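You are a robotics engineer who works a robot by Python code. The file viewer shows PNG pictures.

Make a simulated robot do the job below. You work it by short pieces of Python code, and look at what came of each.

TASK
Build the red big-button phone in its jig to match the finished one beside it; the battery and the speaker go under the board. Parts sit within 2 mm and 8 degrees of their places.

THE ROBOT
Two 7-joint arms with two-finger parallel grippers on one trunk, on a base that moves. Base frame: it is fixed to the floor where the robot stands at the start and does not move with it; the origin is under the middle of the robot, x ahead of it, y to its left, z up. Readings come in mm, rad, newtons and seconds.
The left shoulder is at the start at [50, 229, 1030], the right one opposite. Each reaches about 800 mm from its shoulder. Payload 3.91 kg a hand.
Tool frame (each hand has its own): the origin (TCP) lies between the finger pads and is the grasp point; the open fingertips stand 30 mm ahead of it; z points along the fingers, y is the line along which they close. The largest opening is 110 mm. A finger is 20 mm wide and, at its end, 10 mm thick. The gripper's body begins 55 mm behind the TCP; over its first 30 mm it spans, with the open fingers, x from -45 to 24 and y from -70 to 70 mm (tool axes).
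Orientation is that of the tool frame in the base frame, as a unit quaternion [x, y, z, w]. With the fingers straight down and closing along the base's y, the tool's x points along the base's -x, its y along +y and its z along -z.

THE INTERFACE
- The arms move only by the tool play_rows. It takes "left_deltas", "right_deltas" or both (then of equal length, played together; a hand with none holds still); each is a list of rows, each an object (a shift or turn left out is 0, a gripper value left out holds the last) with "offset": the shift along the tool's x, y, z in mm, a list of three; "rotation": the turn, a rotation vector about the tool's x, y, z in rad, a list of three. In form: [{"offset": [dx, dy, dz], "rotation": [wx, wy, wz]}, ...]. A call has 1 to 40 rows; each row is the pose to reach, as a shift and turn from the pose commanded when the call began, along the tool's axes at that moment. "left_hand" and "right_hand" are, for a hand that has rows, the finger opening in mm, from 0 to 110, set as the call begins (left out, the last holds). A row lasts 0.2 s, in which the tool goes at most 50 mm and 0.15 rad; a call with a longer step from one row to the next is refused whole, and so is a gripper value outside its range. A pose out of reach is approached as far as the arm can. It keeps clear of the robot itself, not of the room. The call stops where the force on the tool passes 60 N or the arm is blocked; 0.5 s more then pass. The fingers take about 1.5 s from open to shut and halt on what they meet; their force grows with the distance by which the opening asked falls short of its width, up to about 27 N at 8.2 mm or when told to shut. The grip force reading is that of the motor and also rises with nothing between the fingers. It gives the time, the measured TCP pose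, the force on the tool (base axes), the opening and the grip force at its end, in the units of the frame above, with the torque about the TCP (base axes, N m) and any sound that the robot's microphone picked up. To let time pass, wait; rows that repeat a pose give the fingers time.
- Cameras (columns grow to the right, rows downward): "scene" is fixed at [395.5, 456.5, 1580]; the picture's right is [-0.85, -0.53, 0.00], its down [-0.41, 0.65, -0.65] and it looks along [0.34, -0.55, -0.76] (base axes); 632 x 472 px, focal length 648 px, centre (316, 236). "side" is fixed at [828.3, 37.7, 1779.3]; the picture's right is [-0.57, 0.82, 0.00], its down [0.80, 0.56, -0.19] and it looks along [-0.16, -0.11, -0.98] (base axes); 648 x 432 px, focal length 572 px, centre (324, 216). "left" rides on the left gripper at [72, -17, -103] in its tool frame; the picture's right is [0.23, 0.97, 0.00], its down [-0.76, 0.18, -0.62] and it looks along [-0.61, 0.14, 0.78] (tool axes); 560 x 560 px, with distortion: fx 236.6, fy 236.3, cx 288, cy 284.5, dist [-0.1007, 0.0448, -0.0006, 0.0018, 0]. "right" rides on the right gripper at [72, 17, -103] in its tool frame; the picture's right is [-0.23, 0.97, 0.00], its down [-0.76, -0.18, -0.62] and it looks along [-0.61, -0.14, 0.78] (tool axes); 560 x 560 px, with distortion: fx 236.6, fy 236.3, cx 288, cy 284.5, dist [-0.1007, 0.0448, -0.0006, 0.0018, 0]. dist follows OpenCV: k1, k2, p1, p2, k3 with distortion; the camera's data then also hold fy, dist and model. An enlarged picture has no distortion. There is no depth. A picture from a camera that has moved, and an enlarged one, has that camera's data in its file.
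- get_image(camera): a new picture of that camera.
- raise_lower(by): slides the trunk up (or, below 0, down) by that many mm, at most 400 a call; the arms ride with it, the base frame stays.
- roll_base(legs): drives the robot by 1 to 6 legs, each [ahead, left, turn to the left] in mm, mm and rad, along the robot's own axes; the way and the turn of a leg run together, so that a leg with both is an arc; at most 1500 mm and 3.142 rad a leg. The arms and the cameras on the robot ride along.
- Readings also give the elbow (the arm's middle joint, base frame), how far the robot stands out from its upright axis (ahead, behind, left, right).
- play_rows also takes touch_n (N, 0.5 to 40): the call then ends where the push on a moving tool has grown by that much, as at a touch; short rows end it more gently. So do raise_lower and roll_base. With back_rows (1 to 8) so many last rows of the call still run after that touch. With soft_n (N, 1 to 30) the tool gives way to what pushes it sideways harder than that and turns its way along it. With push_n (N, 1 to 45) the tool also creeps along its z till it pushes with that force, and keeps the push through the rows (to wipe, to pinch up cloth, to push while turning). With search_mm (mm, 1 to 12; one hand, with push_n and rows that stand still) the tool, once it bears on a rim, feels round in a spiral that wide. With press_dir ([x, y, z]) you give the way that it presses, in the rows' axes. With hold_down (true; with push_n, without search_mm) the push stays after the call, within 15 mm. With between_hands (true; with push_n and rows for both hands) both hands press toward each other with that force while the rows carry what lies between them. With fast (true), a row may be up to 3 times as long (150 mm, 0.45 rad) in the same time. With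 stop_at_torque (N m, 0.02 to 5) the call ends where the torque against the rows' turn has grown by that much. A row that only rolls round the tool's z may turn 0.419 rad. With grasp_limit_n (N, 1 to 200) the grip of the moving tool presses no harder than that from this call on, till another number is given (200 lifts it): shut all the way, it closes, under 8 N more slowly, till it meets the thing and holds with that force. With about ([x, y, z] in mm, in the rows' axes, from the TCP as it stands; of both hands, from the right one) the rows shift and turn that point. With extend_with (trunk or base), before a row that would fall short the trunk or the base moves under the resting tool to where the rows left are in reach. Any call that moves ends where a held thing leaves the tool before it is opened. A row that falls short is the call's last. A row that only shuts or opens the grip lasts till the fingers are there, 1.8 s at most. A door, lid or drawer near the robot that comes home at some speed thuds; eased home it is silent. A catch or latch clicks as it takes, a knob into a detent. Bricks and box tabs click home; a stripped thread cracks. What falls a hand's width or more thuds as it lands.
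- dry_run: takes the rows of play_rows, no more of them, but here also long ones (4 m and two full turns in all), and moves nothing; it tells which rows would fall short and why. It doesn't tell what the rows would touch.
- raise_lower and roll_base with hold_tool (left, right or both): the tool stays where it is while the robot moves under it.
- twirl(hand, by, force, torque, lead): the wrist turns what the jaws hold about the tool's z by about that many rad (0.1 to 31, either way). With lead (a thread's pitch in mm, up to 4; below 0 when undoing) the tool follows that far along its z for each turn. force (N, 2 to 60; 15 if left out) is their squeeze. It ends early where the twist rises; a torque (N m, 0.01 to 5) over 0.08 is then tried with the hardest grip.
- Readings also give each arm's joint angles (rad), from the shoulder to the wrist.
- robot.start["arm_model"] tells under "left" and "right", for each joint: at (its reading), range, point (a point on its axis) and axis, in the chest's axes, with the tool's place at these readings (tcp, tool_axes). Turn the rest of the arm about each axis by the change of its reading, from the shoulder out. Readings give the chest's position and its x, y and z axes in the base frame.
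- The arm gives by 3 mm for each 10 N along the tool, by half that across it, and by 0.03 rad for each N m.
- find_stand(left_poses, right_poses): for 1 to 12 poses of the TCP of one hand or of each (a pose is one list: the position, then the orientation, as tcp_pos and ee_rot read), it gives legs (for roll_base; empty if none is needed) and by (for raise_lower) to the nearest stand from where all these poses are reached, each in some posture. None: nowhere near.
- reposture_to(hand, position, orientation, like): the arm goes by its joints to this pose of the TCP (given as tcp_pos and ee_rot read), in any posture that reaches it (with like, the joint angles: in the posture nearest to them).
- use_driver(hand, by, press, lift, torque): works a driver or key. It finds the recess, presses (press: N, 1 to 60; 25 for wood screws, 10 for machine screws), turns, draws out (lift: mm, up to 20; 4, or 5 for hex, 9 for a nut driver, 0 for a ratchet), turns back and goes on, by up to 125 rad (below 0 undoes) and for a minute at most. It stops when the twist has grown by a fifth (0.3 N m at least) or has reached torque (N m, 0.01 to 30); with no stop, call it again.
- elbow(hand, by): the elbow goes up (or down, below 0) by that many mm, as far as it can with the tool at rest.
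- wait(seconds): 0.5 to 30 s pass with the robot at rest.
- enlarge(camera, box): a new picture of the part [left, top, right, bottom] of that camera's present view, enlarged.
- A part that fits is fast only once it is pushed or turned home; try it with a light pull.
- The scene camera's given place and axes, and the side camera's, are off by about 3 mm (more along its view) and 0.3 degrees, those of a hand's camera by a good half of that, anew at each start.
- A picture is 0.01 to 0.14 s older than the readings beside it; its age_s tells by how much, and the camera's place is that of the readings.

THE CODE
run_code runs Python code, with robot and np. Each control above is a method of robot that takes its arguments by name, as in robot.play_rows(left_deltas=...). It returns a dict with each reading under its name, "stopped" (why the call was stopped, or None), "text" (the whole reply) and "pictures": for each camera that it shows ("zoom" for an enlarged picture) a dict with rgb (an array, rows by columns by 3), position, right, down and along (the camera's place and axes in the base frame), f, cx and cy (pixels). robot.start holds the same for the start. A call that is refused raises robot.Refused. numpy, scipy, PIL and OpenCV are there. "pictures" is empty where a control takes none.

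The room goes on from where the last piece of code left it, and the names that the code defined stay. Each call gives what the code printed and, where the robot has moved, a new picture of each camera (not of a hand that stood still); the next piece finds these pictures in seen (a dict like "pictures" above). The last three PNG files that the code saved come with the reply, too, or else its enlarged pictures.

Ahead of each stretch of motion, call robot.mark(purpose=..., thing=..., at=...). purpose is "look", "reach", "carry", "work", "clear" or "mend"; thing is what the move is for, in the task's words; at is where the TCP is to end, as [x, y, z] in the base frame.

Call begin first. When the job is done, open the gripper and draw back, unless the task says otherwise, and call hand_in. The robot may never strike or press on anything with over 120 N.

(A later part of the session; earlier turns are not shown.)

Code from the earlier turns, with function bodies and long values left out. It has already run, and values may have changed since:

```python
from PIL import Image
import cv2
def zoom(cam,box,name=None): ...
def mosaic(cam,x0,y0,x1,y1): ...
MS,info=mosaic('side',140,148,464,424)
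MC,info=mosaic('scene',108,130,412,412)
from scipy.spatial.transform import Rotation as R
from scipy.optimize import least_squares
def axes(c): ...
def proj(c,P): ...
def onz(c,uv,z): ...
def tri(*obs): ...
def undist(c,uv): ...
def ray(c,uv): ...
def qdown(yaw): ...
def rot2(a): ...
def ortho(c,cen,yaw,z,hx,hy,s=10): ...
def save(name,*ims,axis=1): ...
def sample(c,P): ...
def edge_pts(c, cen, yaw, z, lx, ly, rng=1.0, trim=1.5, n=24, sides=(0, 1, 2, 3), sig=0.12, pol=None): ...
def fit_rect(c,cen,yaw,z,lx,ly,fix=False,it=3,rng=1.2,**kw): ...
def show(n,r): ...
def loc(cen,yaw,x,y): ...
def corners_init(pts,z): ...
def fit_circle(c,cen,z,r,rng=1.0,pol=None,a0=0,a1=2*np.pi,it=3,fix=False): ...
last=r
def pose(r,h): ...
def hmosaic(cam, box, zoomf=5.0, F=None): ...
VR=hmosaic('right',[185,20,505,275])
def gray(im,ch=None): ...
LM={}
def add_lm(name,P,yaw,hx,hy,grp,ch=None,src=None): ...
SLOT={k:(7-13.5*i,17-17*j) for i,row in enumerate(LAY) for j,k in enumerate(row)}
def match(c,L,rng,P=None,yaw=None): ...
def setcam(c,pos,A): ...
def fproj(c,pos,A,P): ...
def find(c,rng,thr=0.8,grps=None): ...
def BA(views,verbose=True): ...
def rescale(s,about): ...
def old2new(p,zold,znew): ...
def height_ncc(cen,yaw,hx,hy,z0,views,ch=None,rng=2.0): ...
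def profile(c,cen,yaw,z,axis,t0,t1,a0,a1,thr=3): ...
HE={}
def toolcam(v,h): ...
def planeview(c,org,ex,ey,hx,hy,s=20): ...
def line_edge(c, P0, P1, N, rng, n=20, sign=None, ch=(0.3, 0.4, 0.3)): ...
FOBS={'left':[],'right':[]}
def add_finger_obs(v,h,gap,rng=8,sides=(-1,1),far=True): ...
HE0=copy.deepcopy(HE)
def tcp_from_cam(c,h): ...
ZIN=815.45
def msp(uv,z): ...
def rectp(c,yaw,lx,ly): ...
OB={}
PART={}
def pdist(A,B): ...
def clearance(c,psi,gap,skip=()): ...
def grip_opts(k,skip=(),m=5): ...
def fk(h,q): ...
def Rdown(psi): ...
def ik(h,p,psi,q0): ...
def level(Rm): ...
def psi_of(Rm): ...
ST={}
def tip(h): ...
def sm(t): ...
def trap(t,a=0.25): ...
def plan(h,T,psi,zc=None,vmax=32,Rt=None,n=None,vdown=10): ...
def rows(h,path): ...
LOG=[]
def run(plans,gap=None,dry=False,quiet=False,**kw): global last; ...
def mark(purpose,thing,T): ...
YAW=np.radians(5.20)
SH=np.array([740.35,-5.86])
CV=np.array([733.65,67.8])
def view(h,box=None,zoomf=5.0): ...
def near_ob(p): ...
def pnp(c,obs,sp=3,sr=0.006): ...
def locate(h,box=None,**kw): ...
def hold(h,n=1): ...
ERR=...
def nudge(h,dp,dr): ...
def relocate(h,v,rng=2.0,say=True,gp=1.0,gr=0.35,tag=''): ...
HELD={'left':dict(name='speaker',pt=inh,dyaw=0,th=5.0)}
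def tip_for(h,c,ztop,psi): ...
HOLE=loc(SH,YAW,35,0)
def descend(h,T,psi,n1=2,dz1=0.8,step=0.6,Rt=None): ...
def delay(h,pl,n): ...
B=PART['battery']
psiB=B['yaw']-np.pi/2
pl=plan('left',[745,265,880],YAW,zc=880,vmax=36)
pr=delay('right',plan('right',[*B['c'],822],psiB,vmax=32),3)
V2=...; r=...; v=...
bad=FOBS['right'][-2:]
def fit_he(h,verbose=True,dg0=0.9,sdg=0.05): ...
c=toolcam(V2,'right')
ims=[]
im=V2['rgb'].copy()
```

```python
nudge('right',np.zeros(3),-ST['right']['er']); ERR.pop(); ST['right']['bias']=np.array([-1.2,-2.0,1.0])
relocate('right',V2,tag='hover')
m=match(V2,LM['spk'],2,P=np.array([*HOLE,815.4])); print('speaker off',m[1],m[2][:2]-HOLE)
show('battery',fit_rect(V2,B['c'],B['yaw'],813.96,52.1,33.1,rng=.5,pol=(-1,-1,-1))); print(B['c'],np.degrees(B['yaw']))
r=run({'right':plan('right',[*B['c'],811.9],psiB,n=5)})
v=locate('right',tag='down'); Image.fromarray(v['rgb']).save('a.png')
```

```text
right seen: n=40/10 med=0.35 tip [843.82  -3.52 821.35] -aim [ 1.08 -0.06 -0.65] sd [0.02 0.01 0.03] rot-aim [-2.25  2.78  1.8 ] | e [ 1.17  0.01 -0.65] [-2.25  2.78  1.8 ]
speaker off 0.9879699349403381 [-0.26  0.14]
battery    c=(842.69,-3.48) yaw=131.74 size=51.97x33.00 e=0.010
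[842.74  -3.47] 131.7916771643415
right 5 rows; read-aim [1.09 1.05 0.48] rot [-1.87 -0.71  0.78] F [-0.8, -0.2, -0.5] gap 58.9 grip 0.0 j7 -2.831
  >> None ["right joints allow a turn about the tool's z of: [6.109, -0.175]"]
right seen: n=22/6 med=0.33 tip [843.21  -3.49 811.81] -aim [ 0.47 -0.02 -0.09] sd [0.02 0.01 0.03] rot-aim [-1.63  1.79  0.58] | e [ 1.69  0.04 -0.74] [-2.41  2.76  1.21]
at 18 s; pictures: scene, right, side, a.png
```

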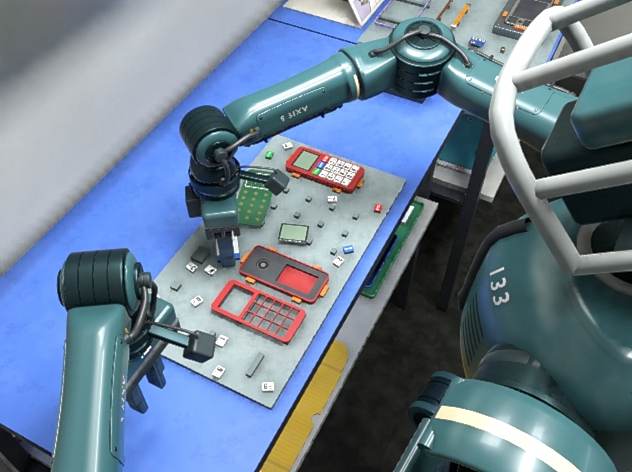

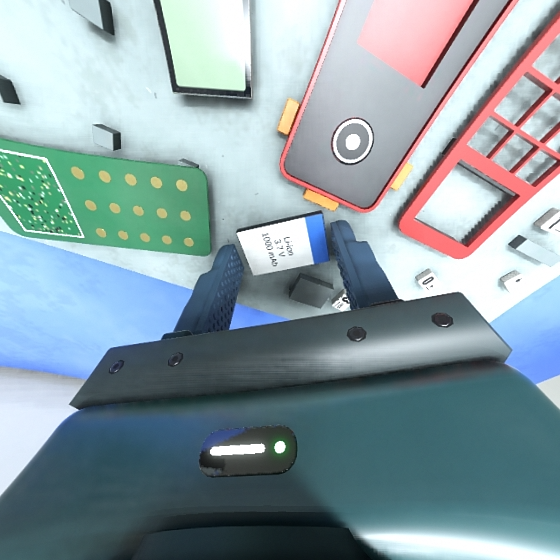

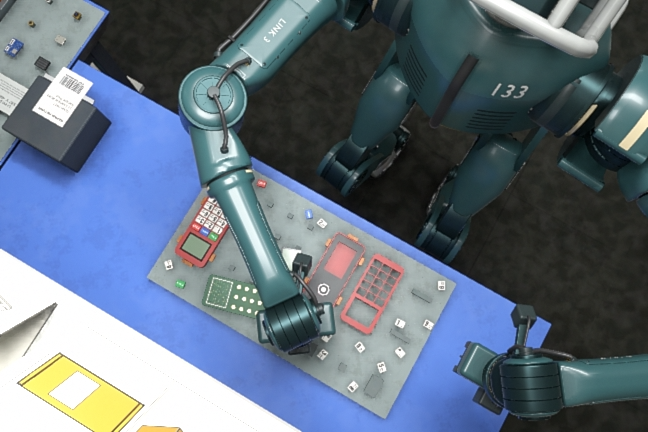

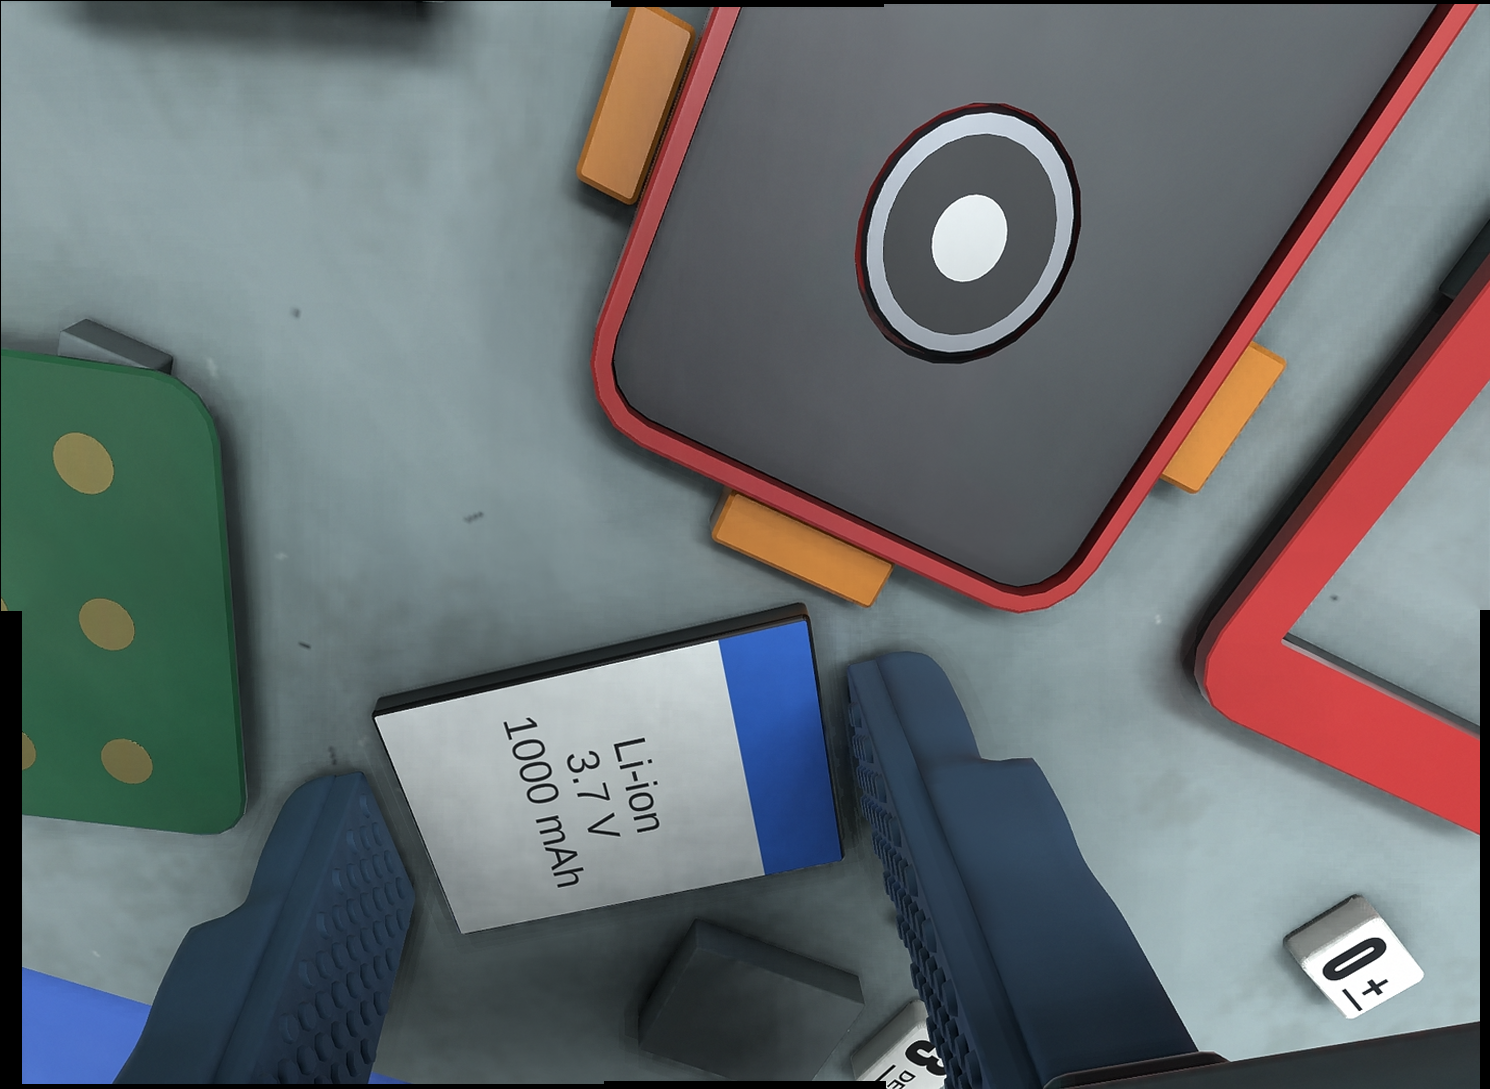

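```python
LM['spk']['P']=np.array([*(HOLE+[-.27,.15]),815.4]); LM['spk']['on']=True; LM['spk']['sig']=0.06
for k in('bat0','bat1'): LM[k]['on']=False
r=run({'right':hold('right',1)},gap={'right':0},grasp_limit_n=6)
v=locate('right',tag='close')
f=show('battery',fit_rect(v,B['c'],B['yaw'],813.96,52.0,33.0,rng=.9,pol=(-1,-1,-1)))
def set_held(h,name,v,c,z,yaw,th):
    p,Rm=v['tool']; Rp=R.from_euler('z',yaw).as_matrix()
    HELD[h]=dict(name=name,pt=(np.array([c[0],c[1],z])-p)@Rm,Rrel=Rm.T@Rp,th=th)
    print('in hand',HELD[h]['pt'],'yaw rel',np.degrees((yaw-psi_of(Rm)+np.pi)%(2*np.pi)-np.pi))
def hand_for(h,c,ztop,yaw):
    Rm=R.from_euler('z',yaw).as_matrix()@HELD[h]['Rrel'].T
    return np.array([c[0],c[1],ztop])+Rm@(np.array([0,0,30])-HELD[h]['pt']),Rm
def unwrap(a,ref): return ref+(a-ref+np.pi)%(2*np.pi)-np.pi
def held_pose(h,v):
    p,Rm=v['tool']; Rp=Rm@HELD[h]['Rrel']; return p+Rm@HELD[h]['pt'],np.arctan2(Rp[1,0],Rp[0,0]),Rp
set_held('right','battery',v,f[:2],813.96,f[2],5.0)
POCK=loc(SH,YAW,-22,0)
if 50<r['right_finger_gap']<54:
    T,Rt=hand_for('right',POCK,ZIN+5+2.2,YAW); psi=unwrap(psi_of(Rt),np.radians(-85))
    mark('carry','battery',T-[0,0,5])
    r=run({'right':plan('right',T,psi,zc=836,Rt=Rt)})
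    v=locate('right',[150,90,470,310],tag='carry'); Image.fromarray(v['rgb']).save('a.png')
    Q,yw,Rp=held_pose('right',v); print(Q,np.degrees(yw),Rp[2]*1000,'off',Q[:2]-POCK)
    f=show('battery',fit_rect(v,Q,yw,Q[2],52.0,33.0,rng=.9,pol=(-1,-1,-1)))
```

```text
right 1 rows; read-aim [0.4  0.62 0.8 ] rot [ 2.71 -6.23 -1.29] F [0.1, -0.3, 0.1] gap 52.7 grip 5.2 j7 -2.826
  >> None ["right joints allow a turn about the tool's z of: [6.109, -0.175]"]
right seen: n=23/5 med=0.47 tip [843.49  -3.43 812.12] -aim [0.24 0.03 0.31] sd [0.02 0.02 0.04] rot-aim [ 3.08 -5.77 -1.4 ] | e [ 1.76 -0.03 -0.43] [ 1.73 -4.17 -0.56]
battery    c=(843.08,-3.75) yaw=131.68 size=51.99x33.08 e=0.008
in hand [ 0.5   0.03 28.16] yaw rel 89.95457163408234
right 24 rows; read-aim [-0.92  1.07  0.65] rot [-1.5   0.05  0.39] F [0.1, 0.3, 0.1] gap 52.7 grip 4.9 j7 -0.244
  >> None ["right joints allow a turn about the tool's z of: [3.84, -2.793]"]
right seen: n=21/2 med=0.39 tip [718.28  -7.66 821.19] -aim [-0.17  0.71  0.38] sd [0.06 0.05 0.08] rot-aim [ 2.79 -2.35 -0.42] | e [ 1.52  0.6  -0.05] [ 2.51 -2.77 -0.08]
[718.26  -7.15 823.04] 5.175786720305594 [  2.6    2.56 999.99] off [-0.18  0.7 ]
battery    c=(718.28,-7.15) yaw=5.15 size=52.00x33.05 e=0.008
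at 24 s; pictures: scene, right, side, a.png
```

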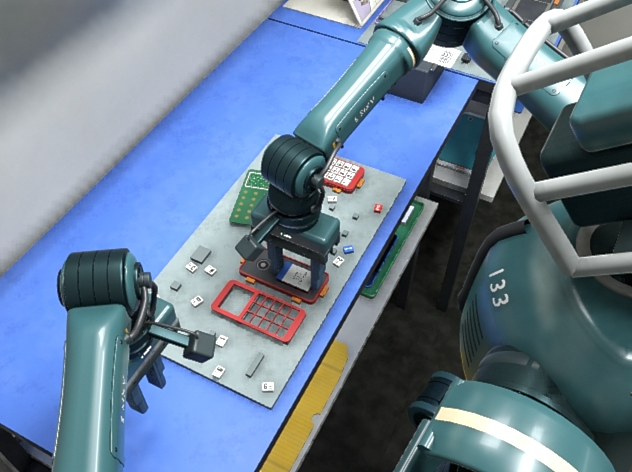

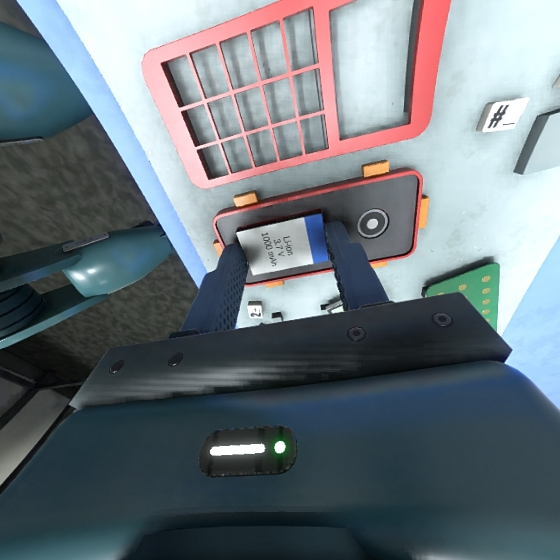

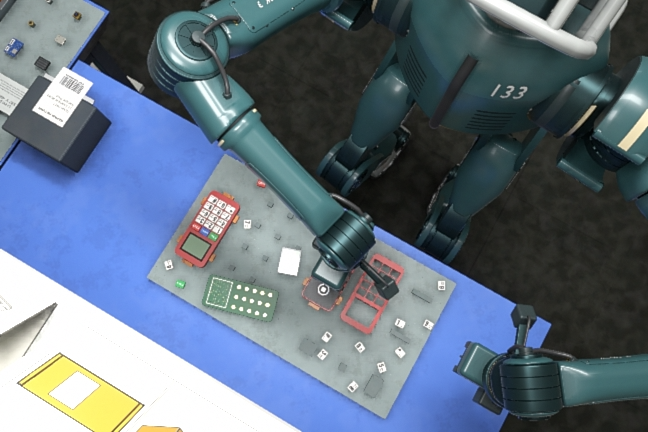

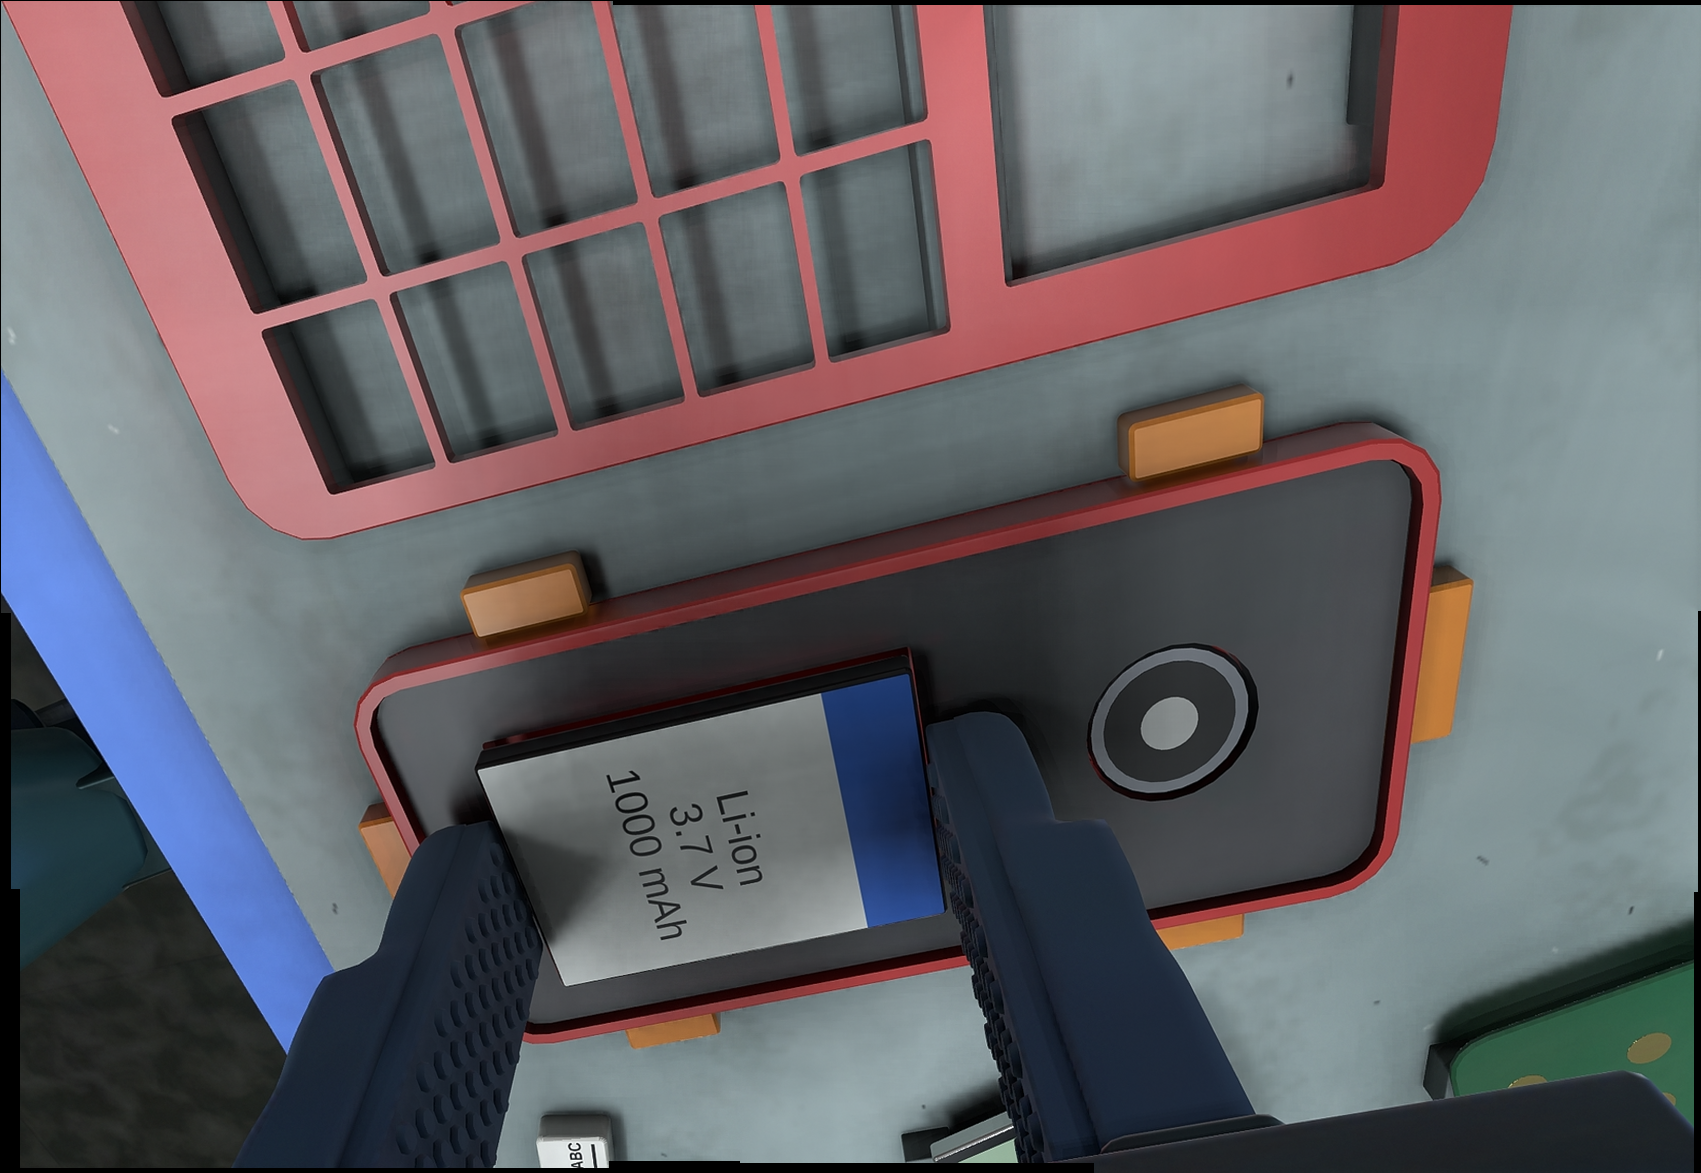

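```python
for k in ('1','5','9','*','#','END'):
    w=fit_rect(v,loc(CV,YAW,*SLOT[k]),YAW,819.2,12.2,15.7,rng=.5,trim=2,n=10)[0]; print(k,(w[:2]-CV)@rot2(YAW)-SLOT[k],w[3:])
T,Rt=hand_for('right',POCK,ZIN+5+0.6,YAW)
r=run({'right':plan('right',T,psi,n=3,Rt=Rt)})
v=locate('right',[150,90,470,310],tag='fine')
Q,yw,Rp=held_pose('right',v); print(Q,np.degrees(yw),Rp[2]*1000,'off',Q[:2]-POCK)
print([l['right_joint angles'] for l in LOG[-5:]])
```

```text
1 [0. 0.] [ 9.44 12.94]
5 [0.02 0.01] [12.2  15.64]
9 [ 0.01 -0.02] [12.18 15.69]
* [-0.47 -0.68] [10.44 14.3 ]
# [ 0.   -0.01] [12.18 15.68]
END [ 0.04 -0.03] [12.19 15.69]
right 3 rows; read-aim [-0.82 -0.76  0.47] rot [-1.37 -2.77  0.4 ] F [-0.2, 0.0, 0.1] gap 52.7 grip 4.9 j7 -0.246
  >> None ["right joints allow a turn about the tool's z of: [3.84, -2.793]"]
right seen: n=23/2 med=0.51 tip [718.88  -8.36 819.75] -aim [0.43 0.   0.54] sd [0.05 0.04 0.08] rot-aim [ 2.62 -2.88  0.99] | e [1.86 0.52 0.49] [ 3.32 -4.12  1.19]
[718.86  -7.86 821.59] 5.256799014375705 [  3.1    2.34 999.99] off [ 0.42 -0.  ]
[[1.707, 0.115, -1.766, 1.182, -1.375, 1.461, -2.836], [1.693, 0.115, -1.773, 1.187, -1.386, 1.445, -2.831], [1.693, 0.12, -1.773, 1.196, -1.391, 1.438, -2.826], [1.936, 0.229, -1.937, 1.772, -1.264, 1.246, -0.244], [1.932, 0.23, -1.941, 1.772, -1.267, 1.244, -0.246]]
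at 25 s; pictures: scene, side, 228_zoom.png, 229_zoom.png, 230_zoom.png
```

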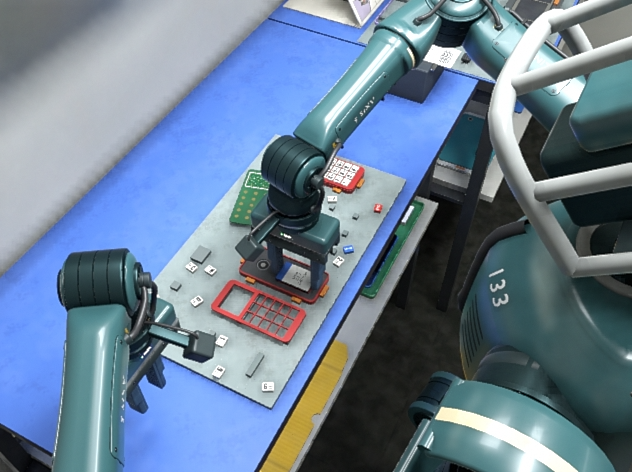

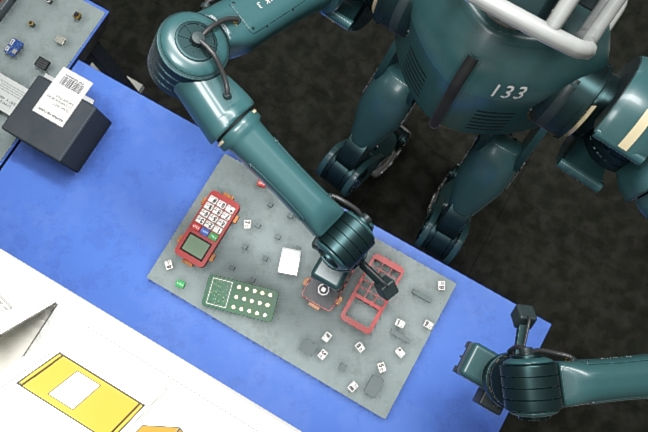

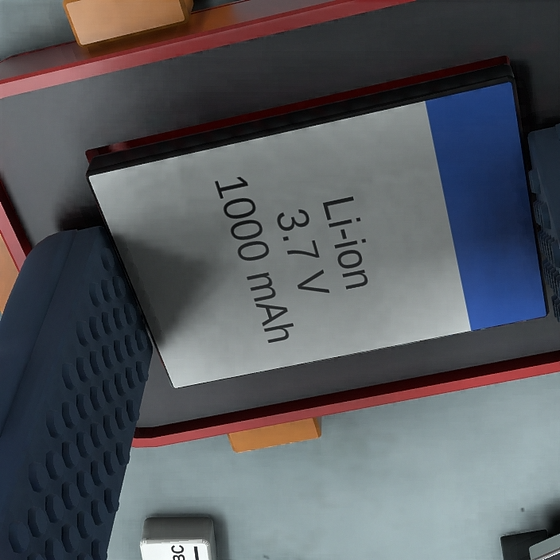

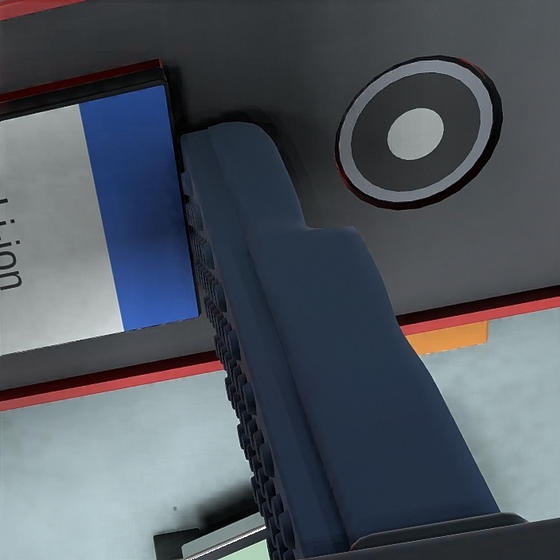

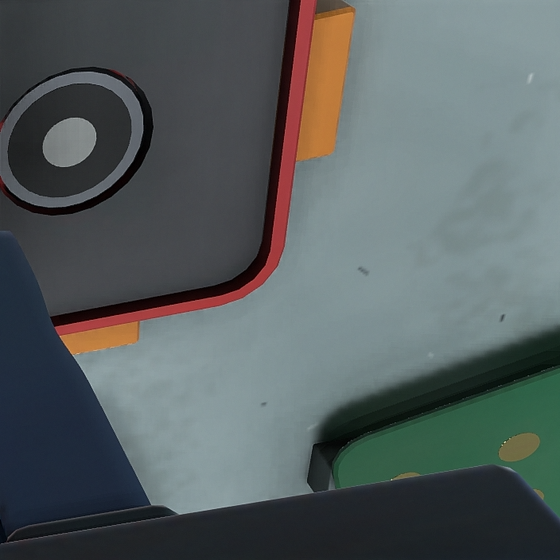

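```python
T,Rt=hand_for('right',POCK,ZIN+5,YAW); T[2]=ZIN-0.6
r=run({'right':descend('right',T,psi,n1=2,dz1=0.4,Rt=Rt)},touch_n=2.0)
v=locate('right',[150,90,470,310],tag='insert')
Q,yw,Rp=held_pose('right',v); print(Q,np.degrees(yw),Rp[2]*1000,'off',Q[:2]-POCK)
f=show('battery',fit_rect(v,Q,yw,Q[2],52.0,33.0,rng=.9,pol=(-1,-1,-1)))
Image.fromarray(v['rgb'][550:1100,330:1150]).save('a.png'); print(r['right_joint angles'])
```

```text
right 10 rows; read-aim [-1.57 -1.56  0.35] rot [-1.5   0.05  0.39] F [0.0, 0.3, -0.4] gap 52.7 grip 5.2 j7 -0.239
  >> stopped in row 10 (right hand): the force on the tool changed by as much as was asked; the commanded pose now lies on the row's line, as far along as the tool got ["right joints allow a turn about the tool's z of: [3.84, -2.793]", "stopped in row 10 (right hand): the force on the tool changed by as much as was asked; the commanded pose now lies on the row's line, as far along as the tool got"]
right seen: n=22/1 med=0.75 tip [717.93  -8.15 815.8 ] -aim [-0.52  0.22  0.95] sd [0.06 0.04 0.08] rot-aim [ 7.5   1.14 -1.41] | e [2.94 2.07 1.1 ] [ 9.12 -1.11 -0.86]
[717.92  -7.65 817.65] 5.119552158676484 [ -0.46   7.57 999.97] off [-0.52  0.2 ]
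battery    c=(717.93,-7.63) yaw=5.19 size=52.02x32.95 e=0.010
[1.925, 0.229, -1.944, 1.777, -1.276, 1.237, -0.239]
at 28 s; pictures: scene, right, side, a.png
```

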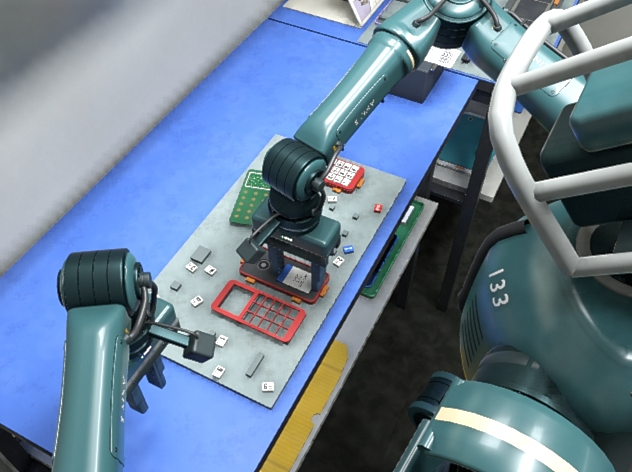

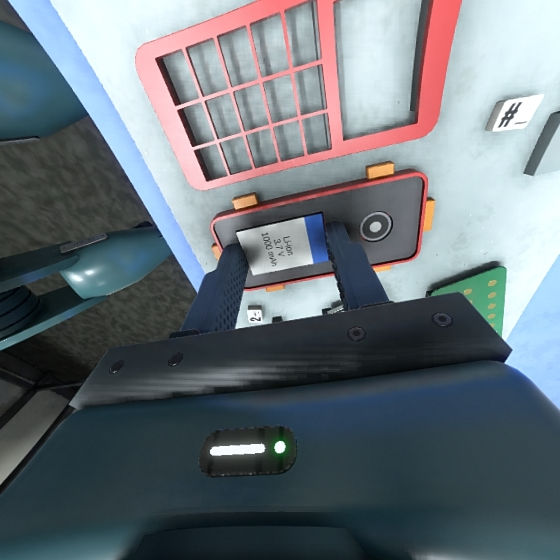

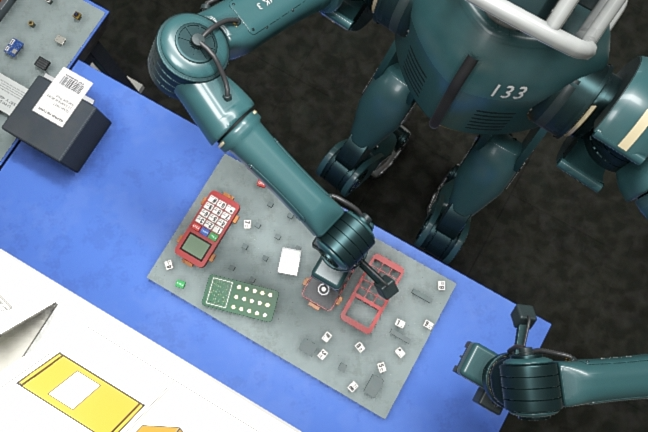

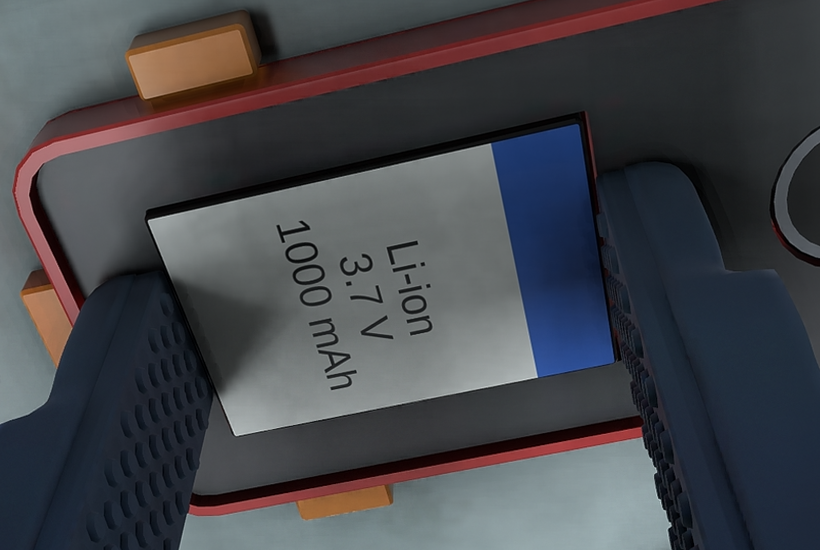

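```python
mark('clear','battery',tip('right'))
r=run({'right':hold('right',1)},gap={'right':55.9})
v=locate('right',[150,90,470,310],tag='open')
for z in (815.45,816,817):
    f=show(f'bat {z}',fit_rect(v,POCK,YAW,z,52.0,33.0,rng=1.2,pol=(-1,-1,-1))); print('    off',f[:2]-POCK)
Image.fromarray(v['rgb'][550:1100,330:1150]).save('a.png')
Bd=PART['board']
for vv in (V2,VR,MS):
    f=show('board',fit_rect(vv,Bd['c'],Bd['yaw'],817.4,120.9,52.7,rng=.5,trim=10)); print('    ',(f[:2]-Bd['c'])@rot2(Bd['yaw']))
for n,c in (('V2',V2),('MC',MC),('VR',VR)):
    print(n,'+y',*profile(c,Bd['c'],Bd['yaw'],817.55,1,-50,-30,23,30),'-y',*profile(c,Bd['c'],Bd['yaw'],817.55,1,-45,-25,-30,-23),'-x',*profile(c,Bd['c'],Bd['yaw'],817.55,0,-15,15,-64,-57))
```

```text
right 1 rows; read-aim [-0.76 -1.08 -0.42] rot [-4.12 -0.35  0.89] F [0.9, 0.8, 0.0] gap 55.4 grip 0.1 j7 -0.239
  >> None ["right joints allow a turn about the tool's z of: [3.84, -2.793]"]
right seen: n=20/1 med=0.49 tip [717.95  -8.09 815.9 ] -aim [-0.    0.21  0.09] sd [0.05 0.05 0.07] rot-aim [ 0.34  2.69 -2.  ] | e [3.02 2.27 1.19] [ 4.58  0.84 -1.95]
bat 815.45 c=(718.11,-7.59) yaw=5.20 size=52.11x33.05 e=0.009
    off [-0.33  0.27]
bat 816    c=(718.16,-7.28) yaw=5.20 size=51.89x32.91 e=0.009
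    off [-0.28  0.57]
bat 817    c=(718.26,-6.73) yaw=5.20 size=51.50x32.67 e=0.009
    off [-0.18  1.12]
board      c=(865.92,-106.79) yaw=-69.17 size=119.85x50.11 e=0.020
     [-0.86  0.04]
board      c=(866.16,-107.64) yaw=-69.16 size=121.18x52.73 e=0.023
     [ 0.03 -0.03]
board      c=(866.00,-108.00) yaw=-69.14 size=120.66x52.73 e=0.013
     [ 0.3  -0.31]
V2 +y -0.614 [(26.2, 44), (26.48, 3)] -y -0.225 [(-28.08, 4), (-26.78, 10), (-26.18, 12)] -x -0.271 [(-63.2, 5), (-62.54, 6), (-60.82, 13), (-60.6, 7), (-60.02, 14)]
MC +y -0.348 [(25.9, 5), (26.34, 23), (27.5, 3)] -y -0.278 [(-28.98, 4), (-27.02, 6), (-26.18, 6)] -x -0.831 [(-61.4, 12), (-59.98, 5)]
VR +y -0.538 [(25.56, 3), (26.28, 22), (27.0, 3)] -y -0.415 [(-29.52, 4), (-27.32, 7), (-26.18, 7)] -x -0.052 [(-61.6, 3), (-60.56, 17), (-59.98, 12)]
at 28 s; pictures: scene, right, side, a.png
```

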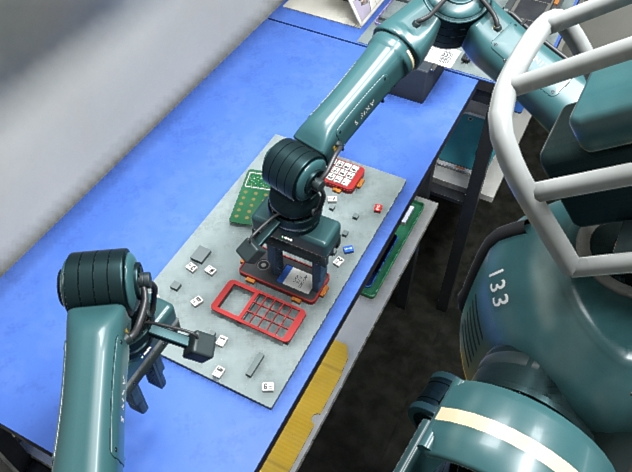

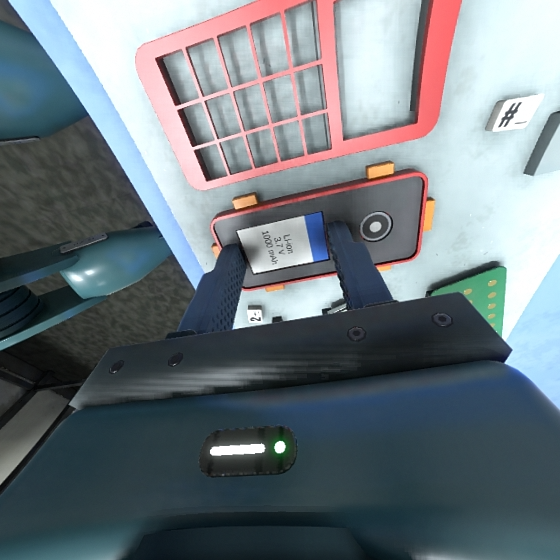

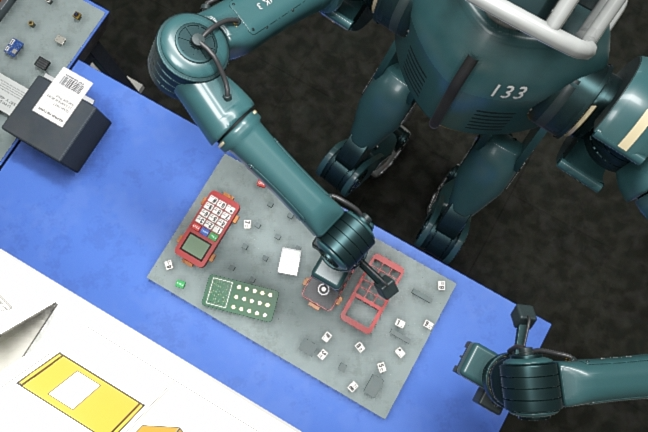

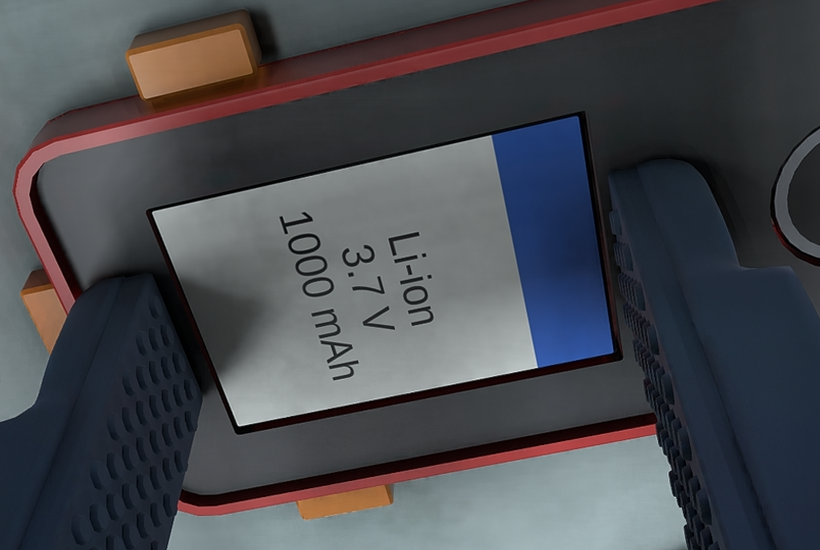

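```python
OB.pop('battery')
RECTS={}
def set_cover_rects(c,yaw,z,skip=()):
    for k in list(RECTS):
        if k.startswith('h'): del RECTS[k]
    for k,(x,y) in SLOT.items():
        if k not in skip: RECTS['h'+k]=dict(c=loc(c,yaw,x,y),yaw=yaw,z=z,lx=12.19,ly=15.68,trim=2,n=4,pol=(1,-.2,-.2))
set_cover_rects(CV,YAW,819.2)
def rect_obs(c,rng=0.45,rects=None,thr=1.0):
    out=[]
    for k,q in (rects or RECTS).items():
        E=edge_pts(c,q['c'],q['yaw'],q['z'],q['lx'],q['ly'],rng=rng,trim=q['trim'],n=q['n'],pol=q['pol'],sides=q.get('sides',(0,1,2,3)),sig=0.08)
        for s,(P,b) in E.items():
            nrm=rot2(q['yaw'])@np.array(((1,0),(0,1),(-1,0),(0,-1))[s],float); d0=nrm@q['c']+(q['lx'] if s%2==0 else q['ly'])/2
            uv=proj(c,np.c_[P,np.full(len(P),q['z'])]); H,W=c['rgb'].shape[:2]
            for u,bb,pp in zip(uv,b,P):
                if bb>thr and 12<u[0]<W-12 and 12<u[1]<H-12 and abs(pp@nrm-d0)<rng-.06 and c['valid'][int(u[1])-8:int(u[1])+9,int(u[0])-8:int(u[0])+9].all(): out.append((*u,*nrm,d0,q['z']))
    return np.array(out).reshape(-1,6)
def pnp2(c,obs,E,sp=3,sr=0.006,se=0.06):
    p0=c['position'].copy(); A0=axes(c); P=np.array([LM[k]['P'] for k in obs]); U=np.array([obs[k] for k in obs])
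    sg=np.array([LM[k].get('sig',0.12 if LM[k]['grp']=='mat' else 0.025) for k in obs])[:,None]
    Dn=np.c_[(E[:,0]+.5-c['cx'])/c['f'],(E[:,1]+.5-c['cy'])/c['f'],np.ones(len(E))]
    def res(x):
        p=p0+x[:3]; A=A0@R.from_rotvec(x[3:]).as_matrix().T
        uv,d=fproj(c,p,A,P); D=Dn@A; Q=p[:2]+D[:,:2]*((E[:,5]-p[2])/D[:,2])[:,None]
        return np.r_[((uv-U)*d[:,None]/c['f']/sg).ravel(),((Q*E[:,2:4]).sum(1)-E[:,4])/se,x[:3]/sp,x[3:]/sr]
    s=least_squares(res,np.zeros(6),loss='cauchy',f_scale=1.5,x_scale=[1,1,1,.003,.003,.003])
    setcam(c,p0+s.x[:3],A0@R.from_rotvec(s.x[3:]).as_matrix().T); return s
ALLV=[]
def relocate(h,v,rng=2.0,say=True,gp=0.6,gr=0.3,tag=''):
    o=find(v,rng,0.87); s=pnp(v,o); o=find(v,0.625,0.84); s=pnp(v,o); v['obs']=o
    E=rect_obs(v)
    if len(E)>20: s=pnp2(v,o,E)
    p,Rm=tcp_from_cam(v,h); S_=ST[h]; T=p+30*Rm[:,2]
    J=s.jac; C=np.linalg.inv(J.T@J); lev=T-v['position']; G=np.c_[np.eye(3),-np.array([[0,-lev[2],lev[1]],[lev[2],0,-lev[0]],[-lev[1],lev[0],0]])]
    sd=np.sqrt(np.diag(G@C@G.T)); dp=p-S_['p']; dr=R.from_matrix(Rm@S_['R'].T).as_rotvec()
    ERR.append((h,tag,S_['ep']+dp,(S_['er']+dr)*1000,v['tcp'][0]-p,last[h+'_joint angles'],p.copy(),S_['psi']))
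    if say: print(f'{h} seen: n={len(o)}/{sum(LM[k]["grp"]!="mat" for k in o)}/{len(E)} med={np.median(np.abs(s.fun[:-6])):.2f} tip',T,'-aim',T-S_['aim'][0],'sd',round(sd.max(),2),'rot-aim',np.round(R.from_matrix(Rm@S_['aim'][1].T).as_rotvec()*1000,1),'| e',ERR[-1][2],np.round(ERR[-1][3],1))
    nudge(h,dp*gp,dr*gr)
    S_['bias']=0.7*S_['bias']+0.3*(p-v['tcp'][0]); v['tool']=(p,Rm); v['tip']=T; S_['view']=v; v['sd']=sd.max()
    return v
def run(plans,gap=None,dry=False,**kw):
    global last
    N=max(len(p[0]) for p in plans.values()); a={}
    for h,(path,psi) in plans.items():
        a[h+'_deltas']=rows(h,path+[path[-1]]*(N-len(path)))
    if dry: r=robot.dry_run(**a); print(r['text']); return r
    for h,g in (gap or {}).items(): a[h+'_hand']=float(g); ST[h]['gap']=g
    r=robot.play_rows(**a,**kw); last=r
    import re
    for h,(path,psi) in plans.items():
        s=ST[h]; T,Rm=path[-1]; s['aim']=(T.copy(),Rm.copy())
        m=re.search(r'stopped in row (\d+)',r['stopped'] or '')
        if m: T,Rm=path[max(0,min(len(path),int(m.group(1)))-2)]
        s['Rc']=Rm@s['R'].T@s['Rc']; s['p']=T-30*Rm[:,2]; s['R']=Rm; s['psi']=unwrap(psi_of(Rm),psi)
        pr,Rr_=pose(r,h); e=pr+s['bias']-s['p']
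        if np.linalg.norm(e)>4: s['p']=pr+s['bias']; print('  !! far from aim')
        print(f'{h} {len(path)} rows; read-aim',e,'F',r[h+'_force'],'gap',r[h+'_finger_gap'],'grip',r[h+'_gripper_force'],'j7',r[h+'_joint angles'][6])
    extra=[l for l in r['text'].split('\n') if not l.startswith(('left_','right_','left joints','right joints','clock','trunk travel','robot x','stands out','chest','at ','stopped in'))]
    if r['stopped'] or extra: print('  >>',(r['stopped'] or '')[:95],extra)
    LOG.append({k:v for k,v in r.items() if k!='pictures'})
    return r
Bd['yaw']=np.radians(-69.15); Bd['c']=np.array([866.17,-107.62])
GB=loc(Bd['c'],Bd['yaw'],6.5,0); print(clearance(GB,Bd['yaw'],58,('board',)))
ST['right']['er']*=0; 
mark('reach','board',[*GB,816])
r=run({'right':plan('right',[*GB,822],Bd['yaw'],zc=838,vmax=30)})
r=None
```

```text
(2.0, 'post31')
right 14 rows; read-aim [ 0.81 -0.01  0.04] F [-0.4, 0.2, -0.7] gap 55.4 grip 0.0 j7 -1.098
at 31 s; pictures: scene, right, side
```

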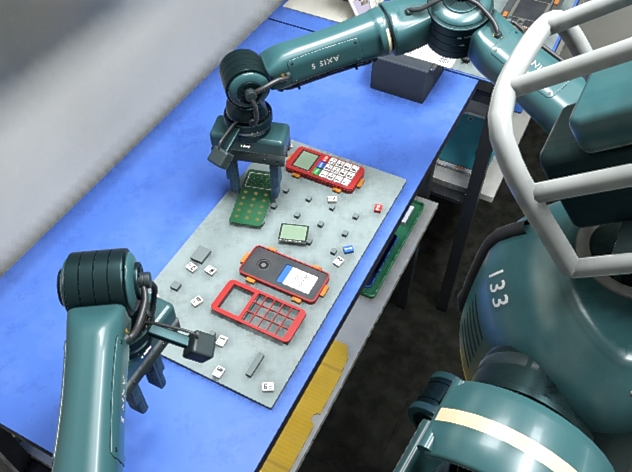

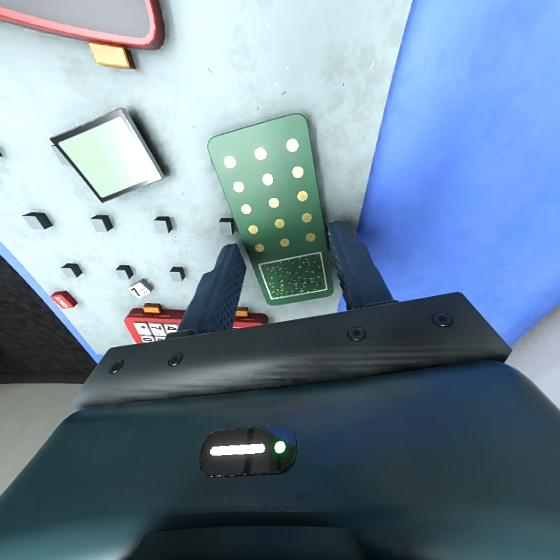

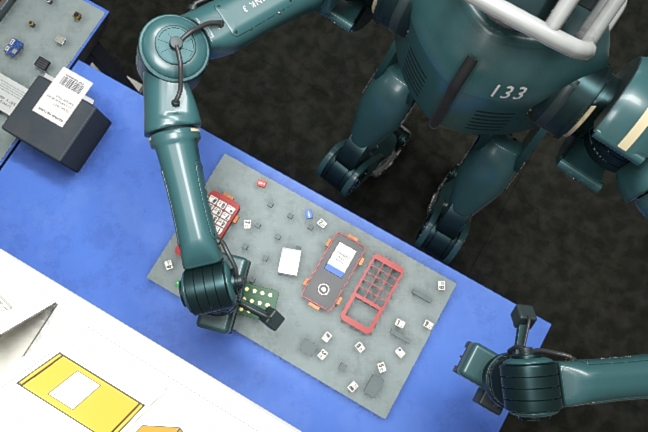

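```python
v=locate('right',[120,90,400,310],tag='hover',gp=0.8,gr=0.5); Image.fromarray(v['rgb']).save('a.png')
for nm,ax,a in (('+y',1,(-45,-15,24,29)),('-y',1,(-45,-25,-29,-24)),('-x',0,(-15,15,-63,-58)),('+x',0,(-15,15,58,63))):
    print(nm,*profile(v,Bd['c'],Bd['yaw'],817.55,ax,*a))
r=run({'right':plan('right',[*GB,816.15],Bd['yaw'],n=5)},gap={'right':59})
v=locate('right',[120,90,400,310],tag='down')
```

```text
right seen: n=74/20/0 med=0.37 tip [ 868.49 -114.71  821.67] -aim [ 0.01 -1.01 -0.33] sd 0.03 rot-aim [-0.4  2.2  2.6] | e [3.1  1.27 0.86] [-0.4  2.2  2.6]
+y -0.056 [(25.82, 3), (26.04, 37), (26.52, 10), (27.78, 6), (28.22, 4), (28.66, 4)]
-y 0.333 [(-26.72, 4), (-26.48, 59), (-26.18, 47), (-25.94, 3)]
-x -0.028 [(-61.3, 7), (-60.52, 40), (-60.02, 77), (-59.82, 4)]
+x -0.915 [(59.76, 3), (60.16, 32), (60.54, 3)]
right 5 rows; read-aim [-0.01 -0.01  1.08] F [0.2, 0.4, 0.3] gap 58.8 grip 0.1 j7 -1.093
right seen: n=73/20/0 med=0.46 tip [ 867.82 -113.77  816.38] -aim [-0.66 -0.08  0.23] sd 0.03 rot-aim [-0.7  2.3  2.4] | e [2.49 1.41 1.16] [-0.9  3.4  3.7]
at 32 s; pictures: scene, right, side, a.png
```

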